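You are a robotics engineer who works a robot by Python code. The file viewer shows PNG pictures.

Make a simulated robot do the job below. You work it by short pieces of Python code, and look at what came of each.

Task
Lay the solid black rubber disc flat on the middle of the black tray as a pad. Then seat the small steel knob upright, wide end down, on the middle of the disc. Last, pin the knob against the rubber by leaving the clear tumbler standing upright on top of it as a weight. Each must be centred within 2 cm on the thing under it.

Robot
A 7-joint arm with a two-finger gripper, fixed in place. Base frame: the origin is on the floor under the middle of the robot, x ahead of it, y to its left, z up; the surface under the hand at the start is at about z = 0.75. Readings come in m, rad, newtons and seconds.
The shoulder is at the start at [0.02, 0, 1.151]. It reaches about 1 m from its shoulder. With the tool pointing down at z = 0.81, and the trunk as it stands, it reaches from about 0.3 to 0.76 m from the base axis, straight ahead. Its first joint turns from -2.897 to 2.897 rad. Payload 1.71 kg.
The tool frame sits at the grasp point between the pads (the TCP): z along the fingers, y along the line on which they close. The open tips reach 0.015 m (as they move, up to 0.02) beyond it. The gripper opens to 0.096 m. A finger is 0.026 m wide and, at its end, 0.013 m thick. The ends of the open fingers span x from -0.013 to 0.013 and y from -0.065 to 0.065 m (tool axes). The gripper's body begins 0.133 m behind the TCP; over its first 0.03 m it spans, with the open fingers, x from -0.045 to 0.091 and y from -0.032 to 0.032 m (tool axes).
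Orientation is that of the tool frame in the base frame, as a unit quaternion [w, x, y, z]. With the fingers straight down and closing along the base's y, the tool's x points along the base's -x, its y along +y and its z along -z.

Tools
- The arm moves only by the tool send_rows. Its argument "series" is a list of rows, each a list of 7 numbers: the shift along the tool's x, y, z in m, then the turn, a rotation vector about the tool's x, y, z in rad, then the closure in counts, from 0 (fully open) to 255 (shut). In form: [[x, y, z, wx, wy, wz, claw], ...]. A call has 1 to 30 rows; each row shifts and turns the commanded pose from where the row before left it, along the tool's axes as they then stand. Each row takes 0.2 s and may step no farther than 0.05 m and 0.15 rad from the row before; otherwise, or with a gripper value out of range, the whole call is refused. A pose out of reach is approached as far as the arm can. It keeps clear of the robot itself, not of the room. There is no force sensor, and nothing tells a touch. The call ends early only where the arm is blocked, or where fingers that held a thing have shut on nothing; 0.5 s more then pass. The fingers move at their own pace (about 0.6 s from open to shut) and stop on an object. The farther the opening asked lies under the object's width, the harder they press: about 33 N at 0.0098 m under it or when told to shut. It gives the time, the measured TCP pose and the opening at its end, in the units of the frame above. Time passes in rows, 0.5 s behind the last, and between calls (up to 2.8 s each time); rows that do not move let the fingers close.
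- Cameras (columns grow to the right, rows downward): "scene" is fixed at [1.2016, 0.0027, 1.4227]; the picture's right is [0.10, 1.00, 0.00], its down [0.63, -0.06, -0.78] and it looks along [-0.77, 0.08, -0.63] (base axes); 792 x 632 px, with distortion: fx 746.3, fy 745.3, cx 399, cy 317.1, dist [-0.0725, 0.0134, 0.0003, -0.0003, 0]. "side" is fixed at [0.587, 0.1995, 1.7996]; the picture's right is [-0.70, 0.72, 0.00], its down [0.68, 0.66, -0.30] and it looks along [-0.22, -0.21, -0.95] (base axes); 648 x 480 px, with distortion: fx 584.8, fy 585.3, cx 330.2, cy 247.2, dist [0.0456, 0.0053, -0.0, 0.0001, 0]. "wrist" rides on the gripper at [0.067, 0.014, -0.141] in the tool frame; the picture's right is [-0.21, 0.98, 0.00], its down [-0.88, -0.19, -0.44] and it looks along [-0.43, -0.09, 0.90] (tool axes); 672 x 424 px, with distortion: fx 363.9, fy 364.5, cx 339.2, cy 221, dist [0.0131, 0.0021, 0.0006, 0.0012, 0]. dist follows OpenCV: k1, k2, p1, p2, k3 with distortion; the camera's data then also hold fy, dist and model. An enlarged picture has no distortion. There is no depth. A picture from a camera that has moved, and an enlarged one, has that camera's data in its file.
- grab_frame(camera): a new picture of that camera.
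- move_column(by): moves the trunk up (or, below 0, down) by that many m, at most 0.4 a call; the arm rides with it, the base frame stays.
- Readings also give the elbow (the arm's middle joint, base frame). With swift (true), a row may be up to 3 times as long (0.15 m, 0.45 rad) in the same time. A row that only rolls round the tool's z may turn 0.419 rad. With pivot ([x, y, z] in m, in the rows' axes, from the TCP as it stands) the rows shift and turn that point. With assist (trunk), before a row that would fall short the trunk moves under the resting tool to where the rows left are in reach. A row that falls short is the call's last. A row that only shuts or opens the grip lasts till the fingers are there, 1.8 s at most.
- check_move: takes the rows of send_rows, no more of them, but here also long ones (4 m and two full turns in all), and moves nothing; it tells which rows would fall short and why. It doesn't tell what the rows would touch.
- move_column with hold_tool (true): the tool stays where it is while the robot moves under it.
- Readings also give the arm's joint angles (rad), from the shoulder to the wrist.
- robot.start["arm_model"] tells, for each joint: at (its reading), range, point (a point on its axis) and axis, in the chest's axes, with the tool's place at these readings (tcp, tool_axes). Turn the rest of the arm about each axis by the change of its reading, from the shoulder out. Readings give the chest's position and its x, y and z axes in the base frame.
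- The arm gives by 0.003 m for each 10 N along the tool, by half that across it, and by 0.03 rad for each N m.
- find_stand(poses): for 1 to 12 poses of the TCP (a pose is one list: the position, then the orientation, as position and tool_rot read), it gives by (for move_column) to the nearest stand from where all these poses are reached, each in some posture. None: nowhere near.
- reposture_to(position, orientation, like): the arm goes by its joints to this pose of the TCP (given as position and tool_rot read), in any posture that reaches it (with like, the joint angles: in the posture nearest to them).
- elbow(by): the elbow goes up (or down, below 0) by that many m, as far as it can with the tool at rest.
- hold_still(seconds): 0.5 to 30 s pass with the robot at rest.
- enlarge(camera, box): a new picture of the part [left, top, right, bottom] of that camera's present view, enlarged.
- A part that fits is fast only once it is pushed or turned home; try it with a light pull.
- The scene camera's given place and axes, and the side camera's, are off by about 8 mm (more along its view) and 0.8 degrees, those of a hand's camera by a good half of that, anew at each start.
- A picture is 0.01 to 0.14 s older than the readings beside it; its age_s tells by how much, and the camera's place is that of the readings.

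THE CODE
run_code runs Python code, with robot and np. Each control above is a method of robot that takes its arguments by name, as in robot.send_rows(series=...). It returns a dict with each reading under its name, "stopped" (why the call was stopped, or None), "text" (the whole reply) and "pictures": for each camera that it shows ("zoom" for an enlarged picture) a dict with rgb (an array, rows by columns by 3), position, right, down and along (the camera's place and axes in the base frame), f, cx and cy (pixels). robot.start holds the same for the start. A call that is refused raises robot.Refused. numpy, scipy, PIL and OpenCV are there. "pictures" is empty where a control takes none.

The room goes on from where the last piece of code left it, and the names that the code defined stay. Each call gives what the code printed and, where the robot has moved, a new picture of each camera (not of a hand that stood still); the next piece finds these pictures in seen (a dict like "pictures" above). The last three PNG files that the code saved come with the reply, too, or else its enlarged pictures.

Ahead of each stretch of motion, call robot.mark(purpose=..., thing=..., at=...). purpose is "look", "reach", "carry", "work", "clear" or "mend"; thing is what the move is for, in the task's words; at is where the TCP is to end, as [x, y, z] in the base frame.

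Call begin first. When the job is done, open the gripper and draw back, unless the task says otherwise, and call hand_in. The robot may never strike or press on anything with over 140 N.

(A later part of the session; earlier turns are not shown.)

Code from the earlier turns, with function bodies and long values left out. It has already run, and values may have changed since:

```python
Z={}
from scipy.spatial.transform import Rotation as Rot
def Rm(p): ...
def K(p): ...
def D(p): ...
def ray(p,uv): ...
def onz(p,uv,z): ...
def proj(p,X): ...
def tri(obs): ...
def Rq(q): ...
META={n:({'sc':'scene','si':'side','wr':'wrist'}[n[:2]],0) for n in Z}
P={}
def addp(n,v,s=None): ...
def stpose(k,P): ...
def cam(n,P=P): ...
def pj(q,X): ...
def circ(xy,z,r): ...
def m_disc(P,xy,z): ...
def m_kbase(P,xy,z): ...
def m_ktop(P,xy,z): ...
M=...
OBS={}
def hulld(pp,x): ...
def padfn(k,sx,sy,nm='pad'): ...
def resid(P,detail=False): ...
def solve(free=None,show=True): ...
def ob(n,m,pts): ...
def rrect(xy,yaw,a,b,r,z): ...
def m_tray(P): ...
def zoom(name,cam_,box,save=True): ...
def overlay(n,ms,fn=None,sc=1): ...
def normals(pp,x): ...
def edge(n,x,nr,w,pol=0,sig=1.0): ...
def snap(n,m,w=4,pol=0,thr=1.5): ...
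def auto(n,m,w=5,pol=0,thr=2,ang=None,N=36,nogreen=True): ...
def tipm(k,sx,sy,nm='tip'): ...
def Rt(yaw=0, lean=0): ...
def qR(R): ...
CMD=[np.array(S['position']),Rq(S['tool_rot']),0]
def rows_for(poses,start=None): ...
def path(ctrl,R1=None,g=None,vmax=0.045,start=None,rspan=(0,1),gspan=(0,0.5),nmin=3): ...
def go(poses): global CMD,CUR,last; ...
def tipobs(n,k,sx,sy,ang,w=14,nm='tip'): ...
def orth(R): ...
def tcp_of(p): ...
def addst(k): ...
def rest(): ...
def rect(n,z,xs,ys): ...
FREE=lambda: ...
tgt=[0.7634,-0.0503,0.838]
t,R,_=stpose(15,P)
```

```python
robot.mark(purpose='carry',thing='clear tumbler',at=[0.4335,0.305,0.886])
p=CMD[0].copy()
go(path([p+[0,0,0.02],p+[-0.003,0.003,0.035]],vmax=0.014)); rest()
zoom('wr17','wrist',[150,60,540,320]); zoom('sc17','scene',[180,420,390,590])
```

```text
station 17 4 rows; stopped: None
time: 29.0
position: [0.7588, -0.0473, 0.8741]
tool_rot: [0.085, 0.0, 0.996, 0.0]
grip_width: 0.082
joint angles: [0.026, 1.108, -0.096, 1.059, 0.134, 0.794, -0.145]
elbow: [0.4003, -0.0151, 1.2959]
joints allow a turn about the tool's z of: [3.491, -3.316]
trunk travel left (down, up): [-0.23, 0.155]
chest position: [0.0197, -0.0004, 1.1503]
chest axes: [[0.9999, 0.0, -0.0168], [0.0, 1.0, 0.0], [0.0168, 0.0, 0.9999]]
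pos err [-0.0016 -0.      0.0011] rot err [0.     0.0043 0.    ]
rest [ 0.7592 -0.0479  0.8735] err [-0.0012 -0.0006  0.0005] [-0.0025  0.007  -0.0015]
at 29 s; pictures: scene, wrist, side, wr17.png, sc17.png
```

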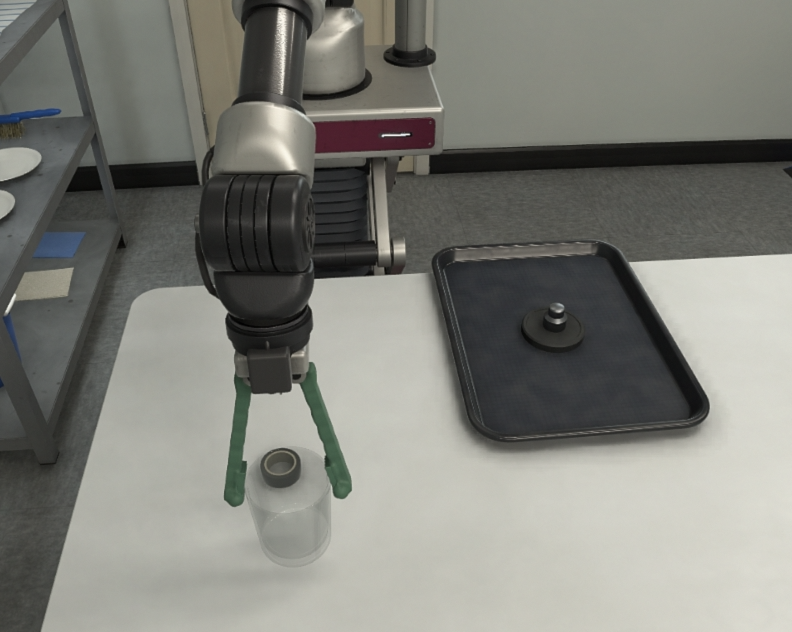

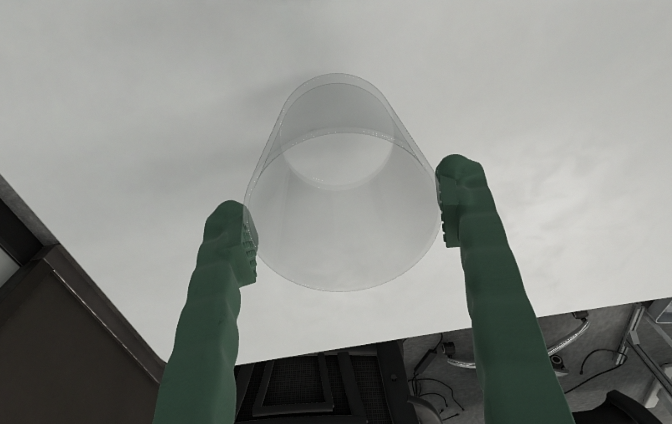

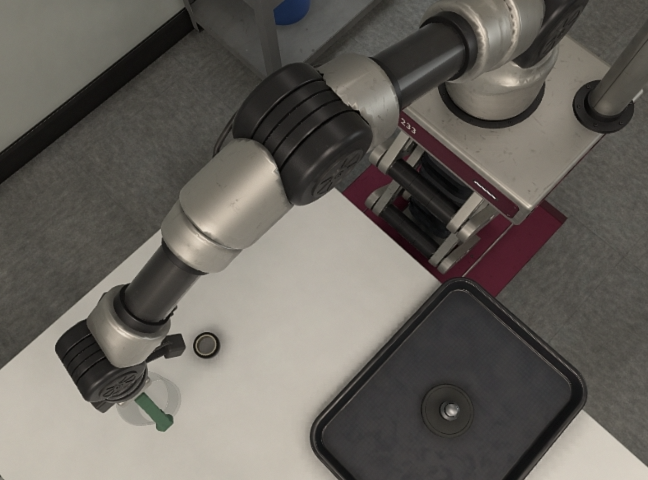

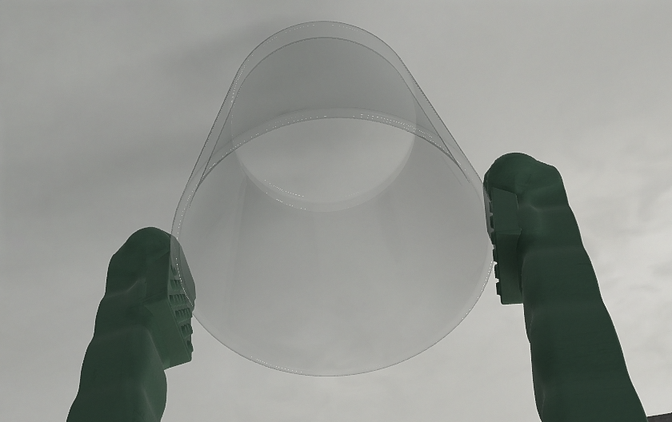

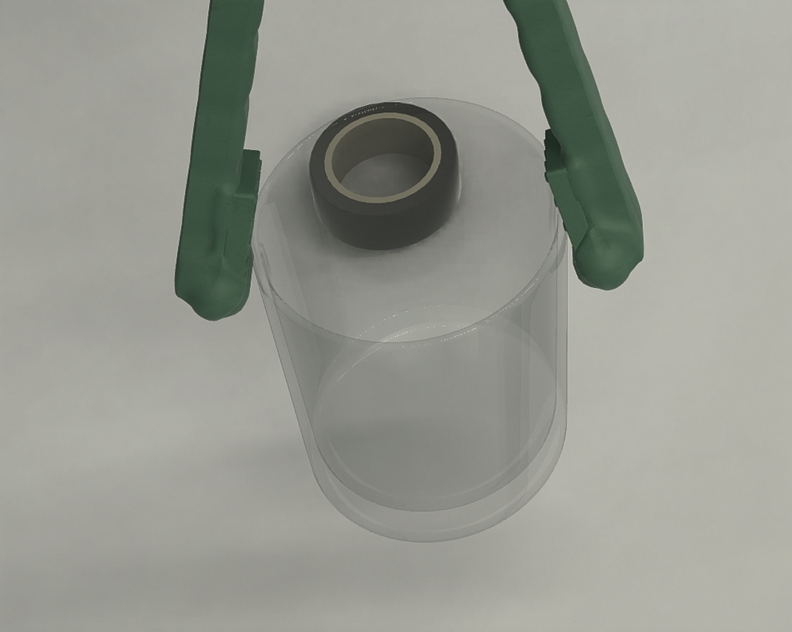

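```python
Rp=Rot.from_rotvec([-0.002,0,0]).as_matrix()@Rt(0,9.7)
ps=path([[0.74,-0.025,0.945],[0.44,0.30,0.99],[0.4343,0.3055,0.901]],Rp,vmax=0.038)
c=robot.check_move(series=rows_for(ps))['text']; print(c)
robot.mark(purpose='carry',thing='clear tumbler',at=[0.434,0.305,0.885])
if c.startswith('every'): go(ps)
rest(); zoom('wr18','wrist',[150,60,540,320]); zoom('sc18','scene',[485,225,645,353]); zoom('wr18k','wrist',[240,62,440,200])
```

```text
every row is in reach
station 18 18 rows; stopped: None
time: 33.1
position: [0.434, 0.3049, 0.9017]
tool_rot: [0.084, 0.001, 0.996, 0.001]
grip_width: 0.082
joint angles: [-0.915, 0.675, -0.26, 2.009, 0.127, 0.337, 0.606]
elbow: [0.198, 0.2119, 1.4423]
joints allow a turn about the tool's z of: [3.316, -4.712]
trunk travel left (down, up): [-0.23, 0.155]
chest position: [0.0197, -0.0003, 1.1503]
chest axes: [[0.9999, 0.0, -0.0168], [0.0, 1.0, -0.0001], [0.0168, 0.0001, 0.9999]]
pos err [-0.0003 -0.0006  0.0007] rot err [ 0.0042  0.001  -0.0018]
rest [0.4341 0.304  0.9023] err [-0.0002 -0.0015  0.0013] [ 0.0038  0.0051 -0.0009]
at 33 s; pictures: scene, wrist, side, wr18.png, sc18.png, wr18k.png
```

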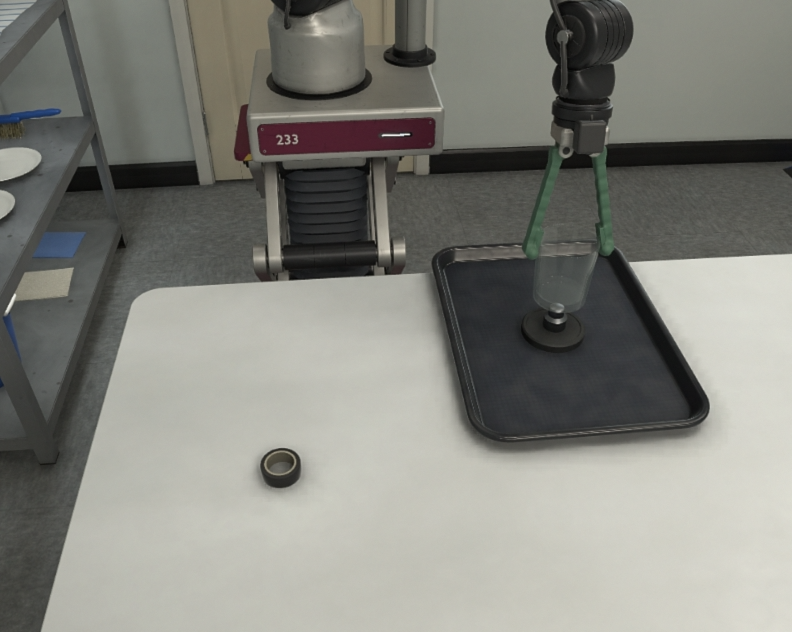

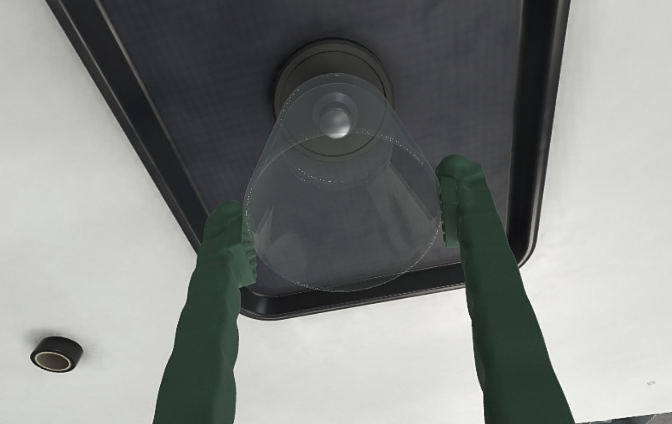

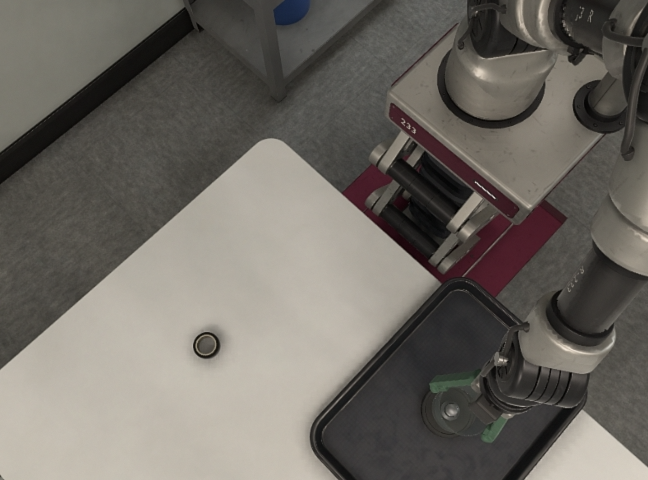

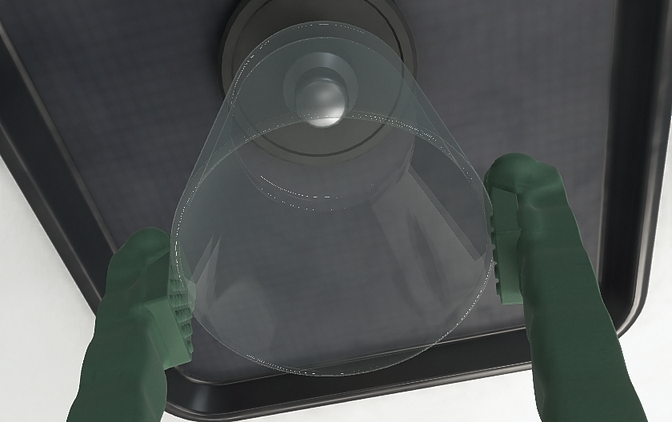

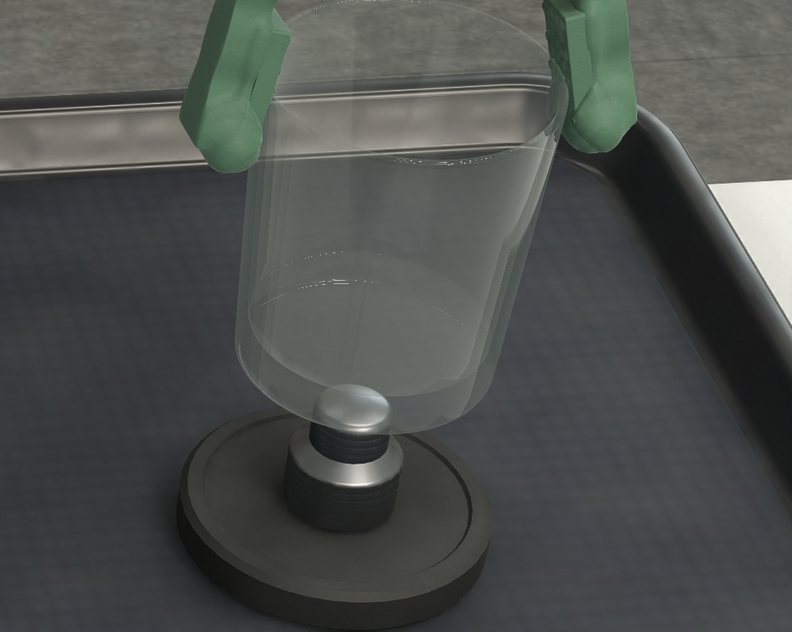

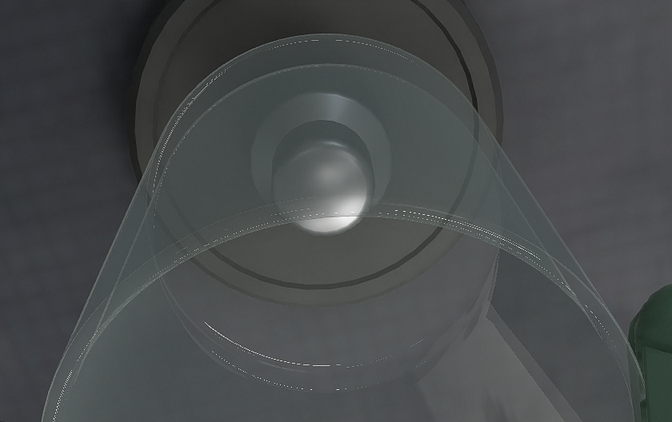

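```python
def tumbmodel(nm,init):
    addp(nm,list(init)+[0,0],[.01,.01,.01,.03,.03])
    def T(P,pts):
        v=P[nm]; return pts@Rot.from_rotvec([v[3],v[4],0]).as_matrix().T+v[:3]
    M[nm+'b']=lambda P:T(P,circ([0,0],0,P['tumbg'][0])); M[nm+'t']=lambda P:T(P,circ([0,0],P['tumbg'][2],P['tumbg'][1]))
tumbmodel('T18',[0.433,0.305,0.814])
for w in (7,4,3):
    auto('wr18','T18t',w,0,ang=range(30,151,12),thr=1,nogreen=False); auto('wr18k','T18b',w,-1,ang=range(-150,-29,12),thr=1,nogreen=False)
    auto('sc18','T18b',w,-1,ang=[15,30,45,60,75,120,135,150,165,180],thr=1,nogreen=False)
    auto('wr18k','ksh3',w,-1,ang=range(-195,16,15),thr=0.8,nogreen=False); auto('wr18k','ktop3',w,-1,ang=[60,75,90,105,120],nogreen=False)
    solve(['T18','st18'],show=(w==3))
ktop=np.r_[P['knob3'][:2],P['zt'][0]+P['knob3'][2]+P['knobg'][3]]
print('knob top',ktop,'tumbler base - knob top',P['T18'][:3]-ktop)
overlay('wr18k',['T18b','T18t','ksh3','ktop3']);overlay('sc18',['T18b','T18t','kbase3','ktop3'])
```

```text
cost 172.79480213547131
T18 [0.4319 0.3054 0.8148 0.0094 0.0052] +- [0.0002 0.0001 0.0002 0.0042 0.0084]
st18 [-0.0008  0.0008  0.0004 -0.      0.0012 -0.    ] +- [0.0003 0.0002 0.0005 0.0014 0.0016 0.0015]
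knob top [0.4328 0.305  0.7974] tumbler base - knob top [-0.001   0.0004  0.0174]
at 33 s; pictures: o_wr18k.png, o_sc18.png
```

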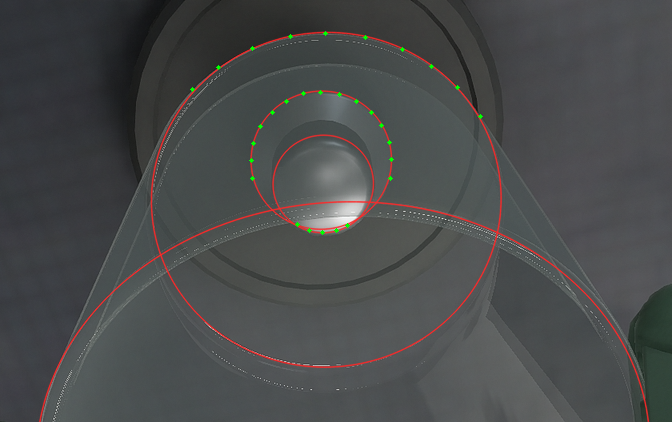

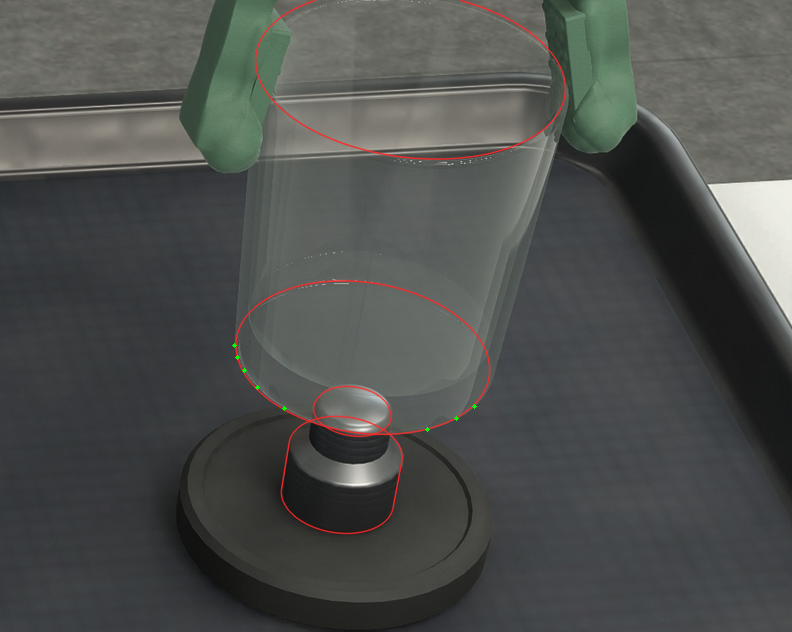

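```python
tgt=(CMD[0]+[0.0008,0,-0.0172]).tolist()
robot.mark(purpose='carry',thing='clear tumbler',at=tgt)
go(path([tgt],Rot.from_rotvec([-0.002,-0.002,0]).as_matrix()@CMD[1],vmax=0.005)); rest()
zoom('wr19','wrist',[150,60,540,320],save=False); zoom('sc19','scene',[485,225,645,353],save=False); zoom('wr19k','wrist',[240,62,440,200],save=False)
def fitT(k):
    nm='T%d'%k; tumbmodel(nm,ktop+[0,0,0.0004])
    for w in (7,4,3):
        auto('wr%d'%k,nm+'t',w,0,ang=range(30,151,12),thr=1,nogreen=False); auto('wr%dk'%k,nm+'b',w,-1,ang=range(-150,-29,12),thr=1,nogreen=False)
        auto('sc%d'%k,nm+'b',w,-1,ang=[15,30,45,60,120,135,150,165,180],thr=1,nogreen=False)
        auto('wr%dk'%k,'ksh3',w,-1,ang=range(-195,16,15),thr=0.8,nogreen=False); auto('wr%dk'%k,'ktop3',w,-1,ang=[60,75,90,105,120],nogreen=False)
        solve([nm,'st%d'%k],show=(w==3))
    print('tumbler base - knob top',P[nm][:3]-ktop)
    overlay('wr%dk'%k,[nm+'b',nm+'t','ksh3','ktop3']);overlay('sc%d'%k,[nm+'b',nm+'t','kbase3','ktop3'])
fitT(19)
```

```text
station 19 5 rows; stopped: None
time: 34.2
position: [0.4348, 0.3064, 0.8873]
tool_rot: [0.088, 0.002, 0.996, 0.0]
grip_width: 0.082
joint angles: [-0.915, 0.709, -0.257, 2.009, 0.134, 0.298, 0.607]
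elbow: [0.2036, 0.2227, 1.4318]
joints allow a turn about the tool's z of: [3.316, -4.712]
trunk travel left (down, up): [-0.23, 0.155]
chest position: [0.0191, -0.0006, 1.1504]
chest axes: [[0.9999, 0.0, -0.0162], [0.0, 1.0, 0.0002], [0.0162, -0.0002, 0.9999]]
pos err [-0.0003  0.0009  0.0035] rot err [ 0.0043 -0.005  -0.004 ]
rest [0.4328 0.3046 0.8875] err [-0.0023 -0.0009  0.0037] [ 0.0039 -0.0011 -0.0017]
cost 195.56780893333328
T19 [0.4326 0.3058 0.8    0.0095 0.0091] +- [0.0002 0.0001 0.0002 0.0039 0.0108]
st19 [ 0.0003  0.0007  0.0013  0.0002 -0.0001 -0.    ] +- [0.0003 0.0002 0.0006 0.0014 0.0014 0.0015]
tumbler base - knob top [-0.0003  0.0007  0.0027]
at 34 s; pictures: scene, wrist, side, o_wr19k.png, o_sc19.png
```

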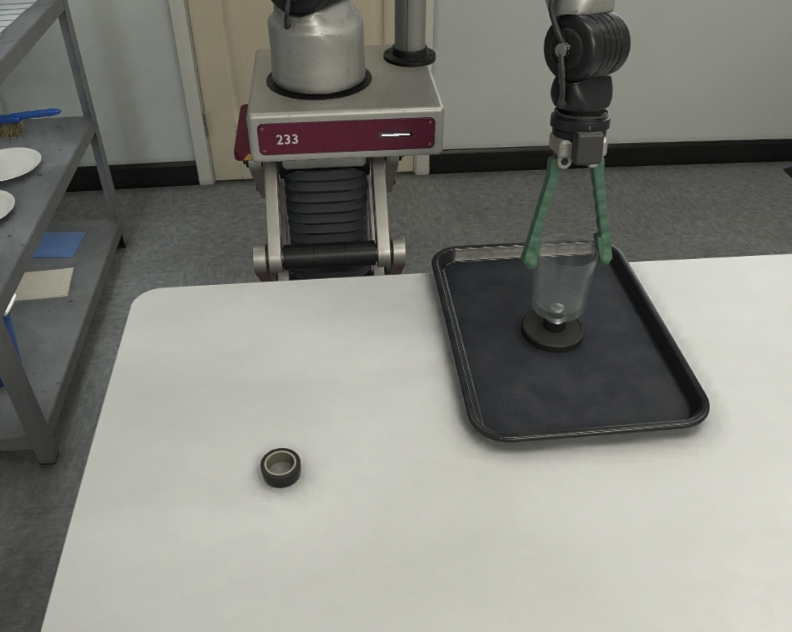

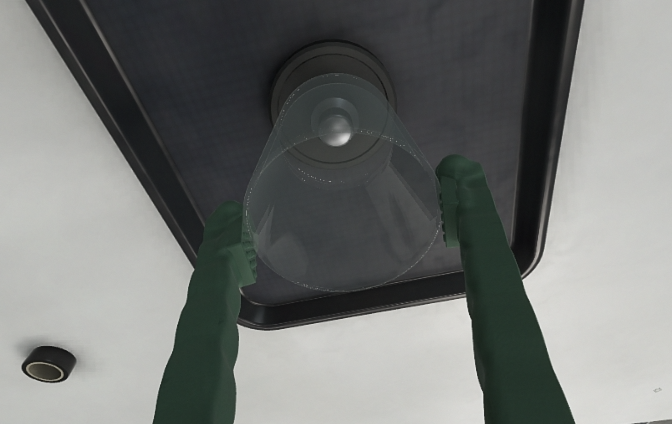

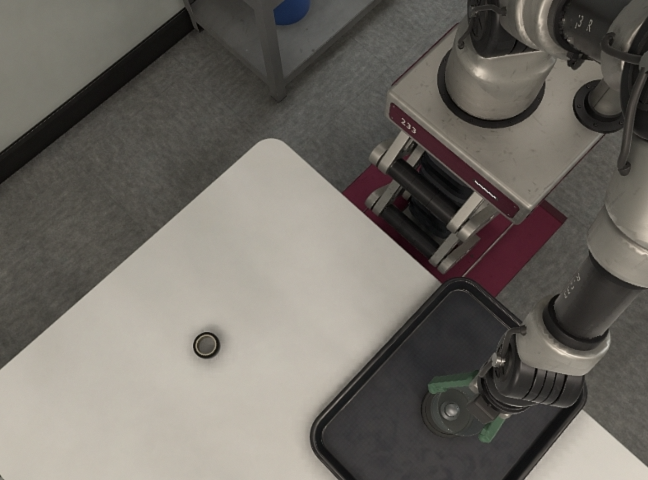

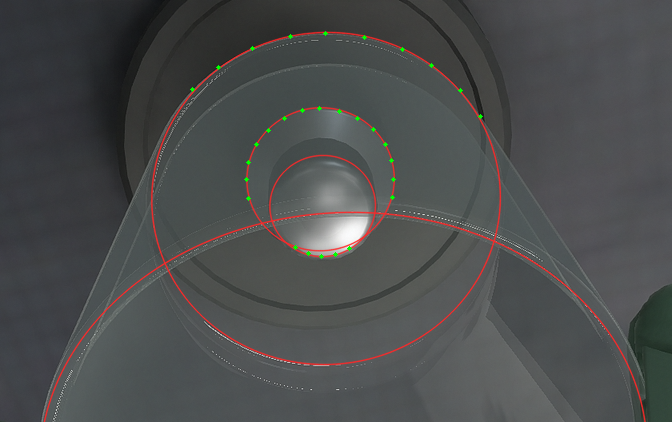

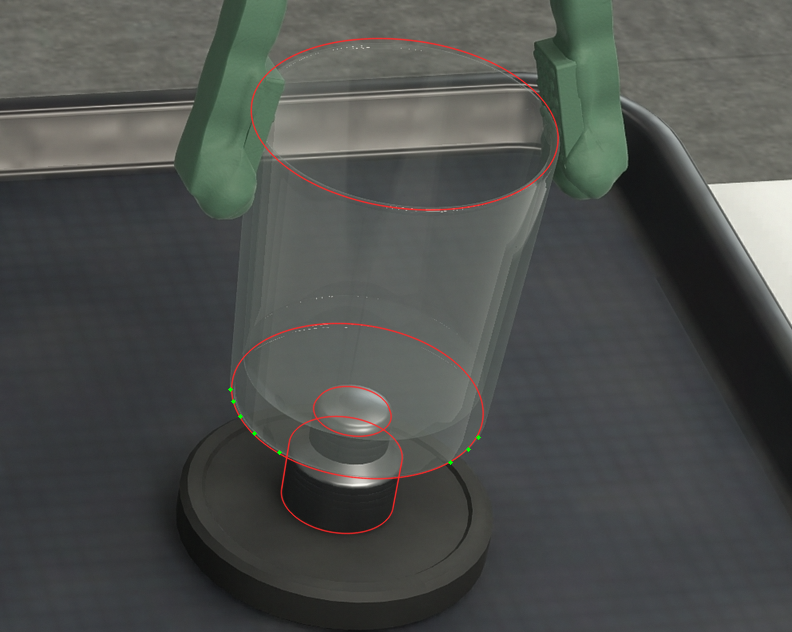

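```python
p=CMD[0].copy(); R=CMD[1]
robot.mark(purpose='clear',thing='clear tumbler',at=[0.42,0.305,1.0])
go([(p+[-0.0005,0,0.0016],R,56),(p+[-0.0006,0,0.002],R,44),(p+[-0.0006,0,0.0021],R,32),(p+[-0.0006,0,0.0022],R,18),(p+[-0.0006,0,0.003],R,0)]); rest()
zoom('wr20','wrist',[150,60,540,320],save=False); zoom('sc20','scene',[485,225,645,353],save=False); zoom('wr20k','wrist',[240,62,440,200],save=False)
fitT(20)
```

```text
station 20 5 rows; stopped: None
time: 35.7
position: [0.434, 0.3051, 0.8876]
tool_rot: [0.085, 0.001, 0.996, -0.003]
grip_width: 0.0957
joint angles: [-0.916, 0.709, -0.257, 2.005, 0.133, 0.307, 0.609]
elbow: [0.2036, 0.2227, 1.4318]
joints allow a turn about the tool's z of: [3.316, -4.712]
trunk travel left (down, up): [-0.23, 0.155]
chest position: [0.0194, -0.0004, 1.1503]
chest axes: [[0.9999, 0.0, -0.0166], [0.0, 1.0, 0.0], [0.0166, 0.0, 0.9999]]
pos err [-0.0005 -0.0004  0.0008] rot err [-0.0018  0.001  -0.0025]
rest [0.4327 0.3055 0.8869] err [-0.0018 -0.      0.0001] [ 0.002   0.0035 -0.0008]
cost 209.73052691239656
T20 [0.4328 0.3057 0.8001 0.0055 0.0005] +- [0.0002 0.0001 0.0002 0.0036 0.0092]
st20 [-0.0001 -0.0002  0.0007 -0.0005  0.0004 -0.    ] +- [0.0002 0.0002 0.0005 0.0014 0.0015 0.0015]
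tumbler base - knob top [-0.      0.0007  0.0028]
at 36 s; pictures: scene, wrist, side, o_wr20k.png, o_sc20.png
```

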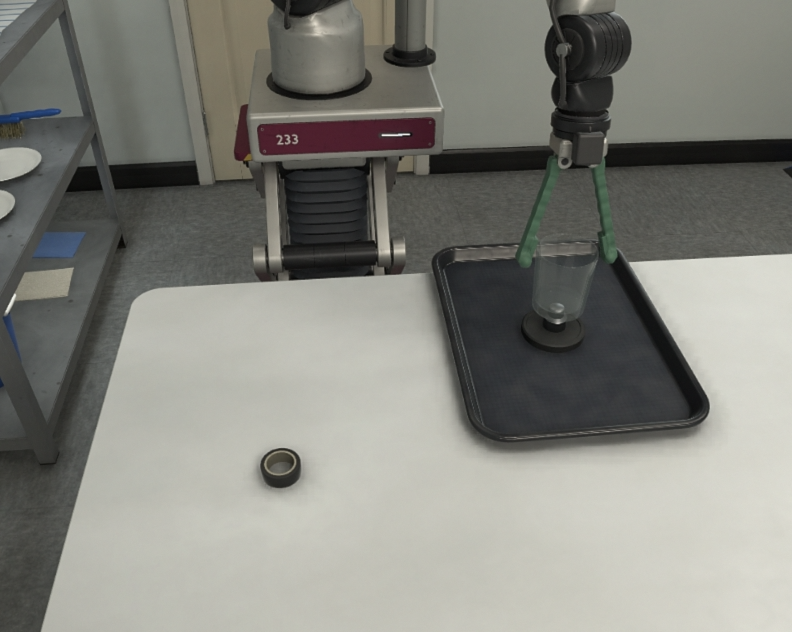

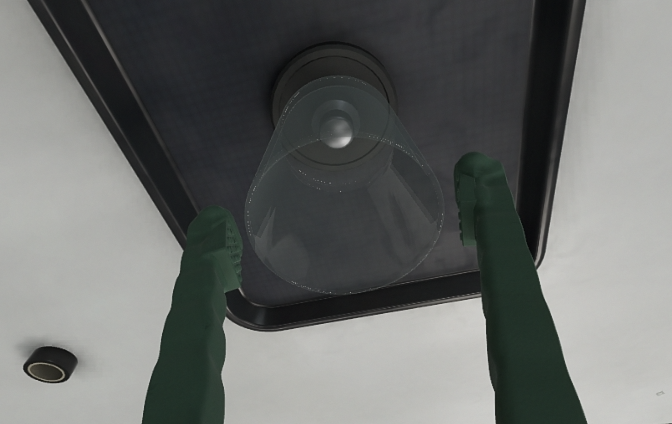

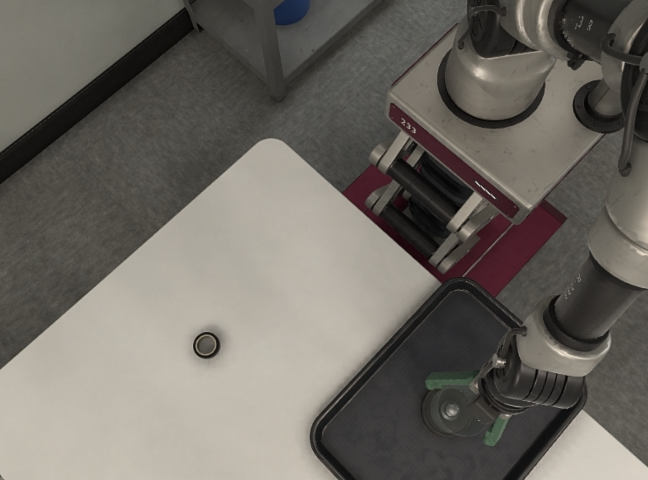

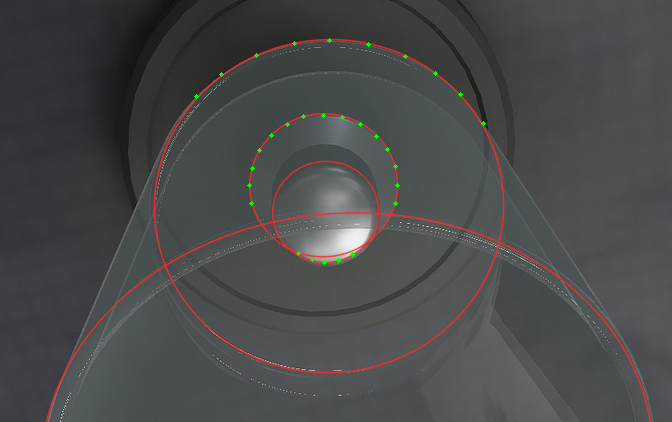

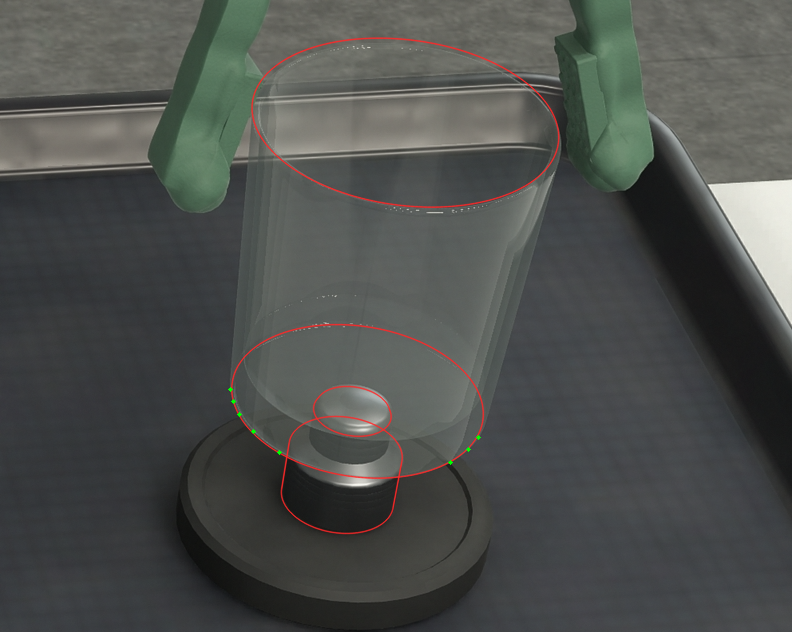

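```python
p=CMD[0].copy(); tgt=[0.42,0.27,1.03]
robot.mark(purpose='clear',thing='clear tumbler',at=tgt)
ps=path([p+[-0.003,0,0.06],p+[-0.006,0,0.11],tgt],vmax=0.028)
c=robot.check_move(series=rows_for(ps))['text']; print(c)
if c.startswith('every'): go(ps)
rest(); zoom('sc21','scene',[485,225,645,353]); zoom('si21','side',[395,368,515,458])
print('change of stack picture',np.abs(Z['sc21']['rgb'].astype(float)/Z['sc21']['rgb'][240:].mean()-Z['sc20']['rgb']/Z['sc20']['rgb'][240:].mean())[240:,170:560].mean())
print('disc-tray',P['disc3']-P['tray'][:2],'knob-disc',P['knob3'][:2]-P['disc3'],'tumbler-knob',P['T20'][:2]-P['knob3'][:2])
```

```text
every row is in reach
station 21 7 rows; stopped: None
time: 37.7
position: [0.4179, 0.271, 1.0303]
tool_rot: [0.085, 0.001, 0.996, -0.002]
grip_width: 0.0957
joint angles: [-0.998, 0.377, -0.387, 2.053, 0.047, 0.588, 0.611]
elbow: [0.1319, 0.1441, 1.5102]
joints allow a turn about the tool's z of: [3.142, -4.712]
trunk travel left (down, up): [-0.23, 0.155]
chest position: [0.0195, -0.0003, 1.1505]
chest axes: [[0.9999, 0.0, -0.0166], [0.0, 1.0, -0.0001], [0.0166, 0.0001, 0.9999]]
pos err [-0.0021  0.001   0.0003] rot err [ 0.0002  0.001  -0.0023]
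rest [0.4195 0.2693 1.0306] err [-0.0005 -0.0007  0.0006] [ 0.      0.0055 -0.0029]
change of stack picture 0.023689064714561284
disc-tray [-0.0005 -0.0023] knob-disc [-0.0008 -0.    ] tumbler-knob [-0.      0.0007]
at 38 s; pictures: scene, wrist, side, sc21.png, si21.png
```

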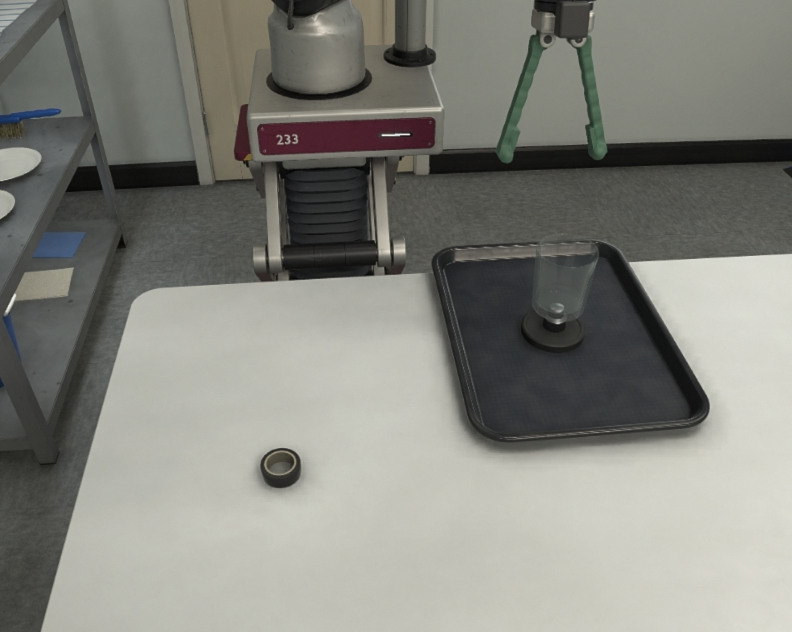

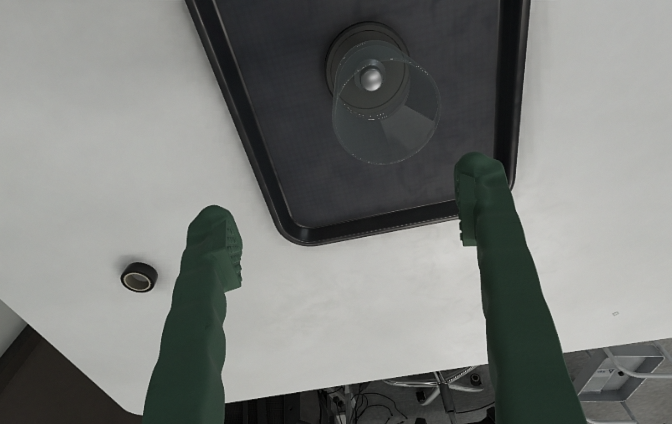

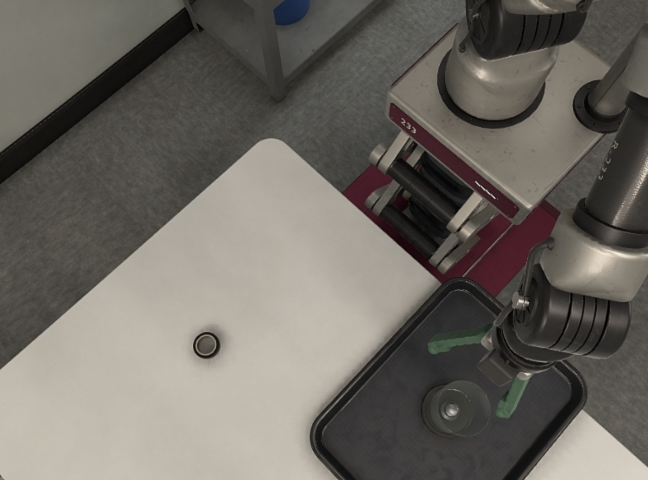

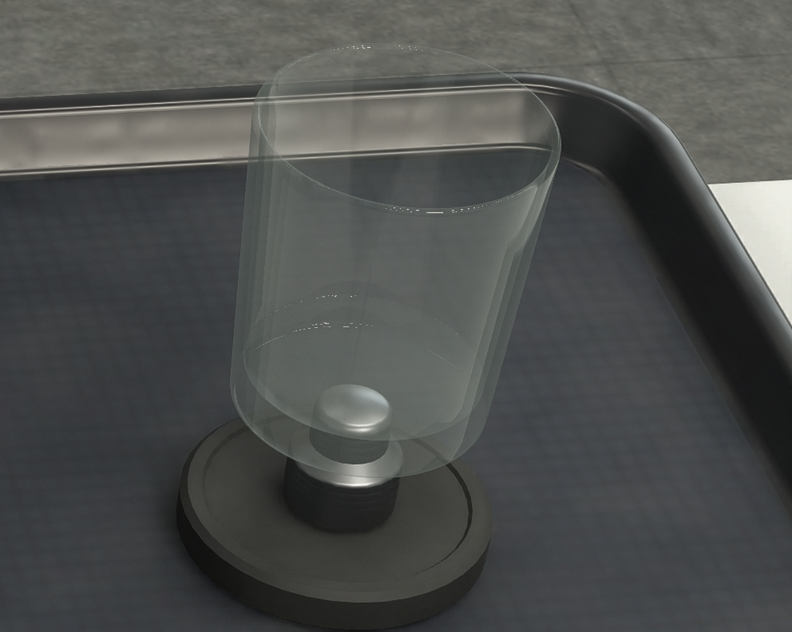

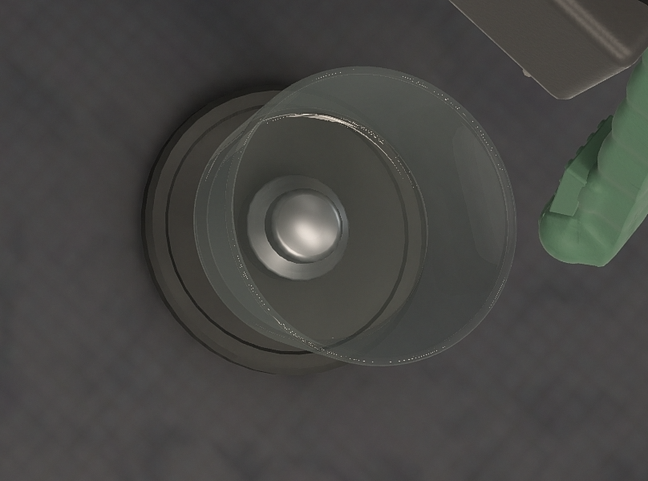

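Request:
hand_in()

```text
Handed in.
```

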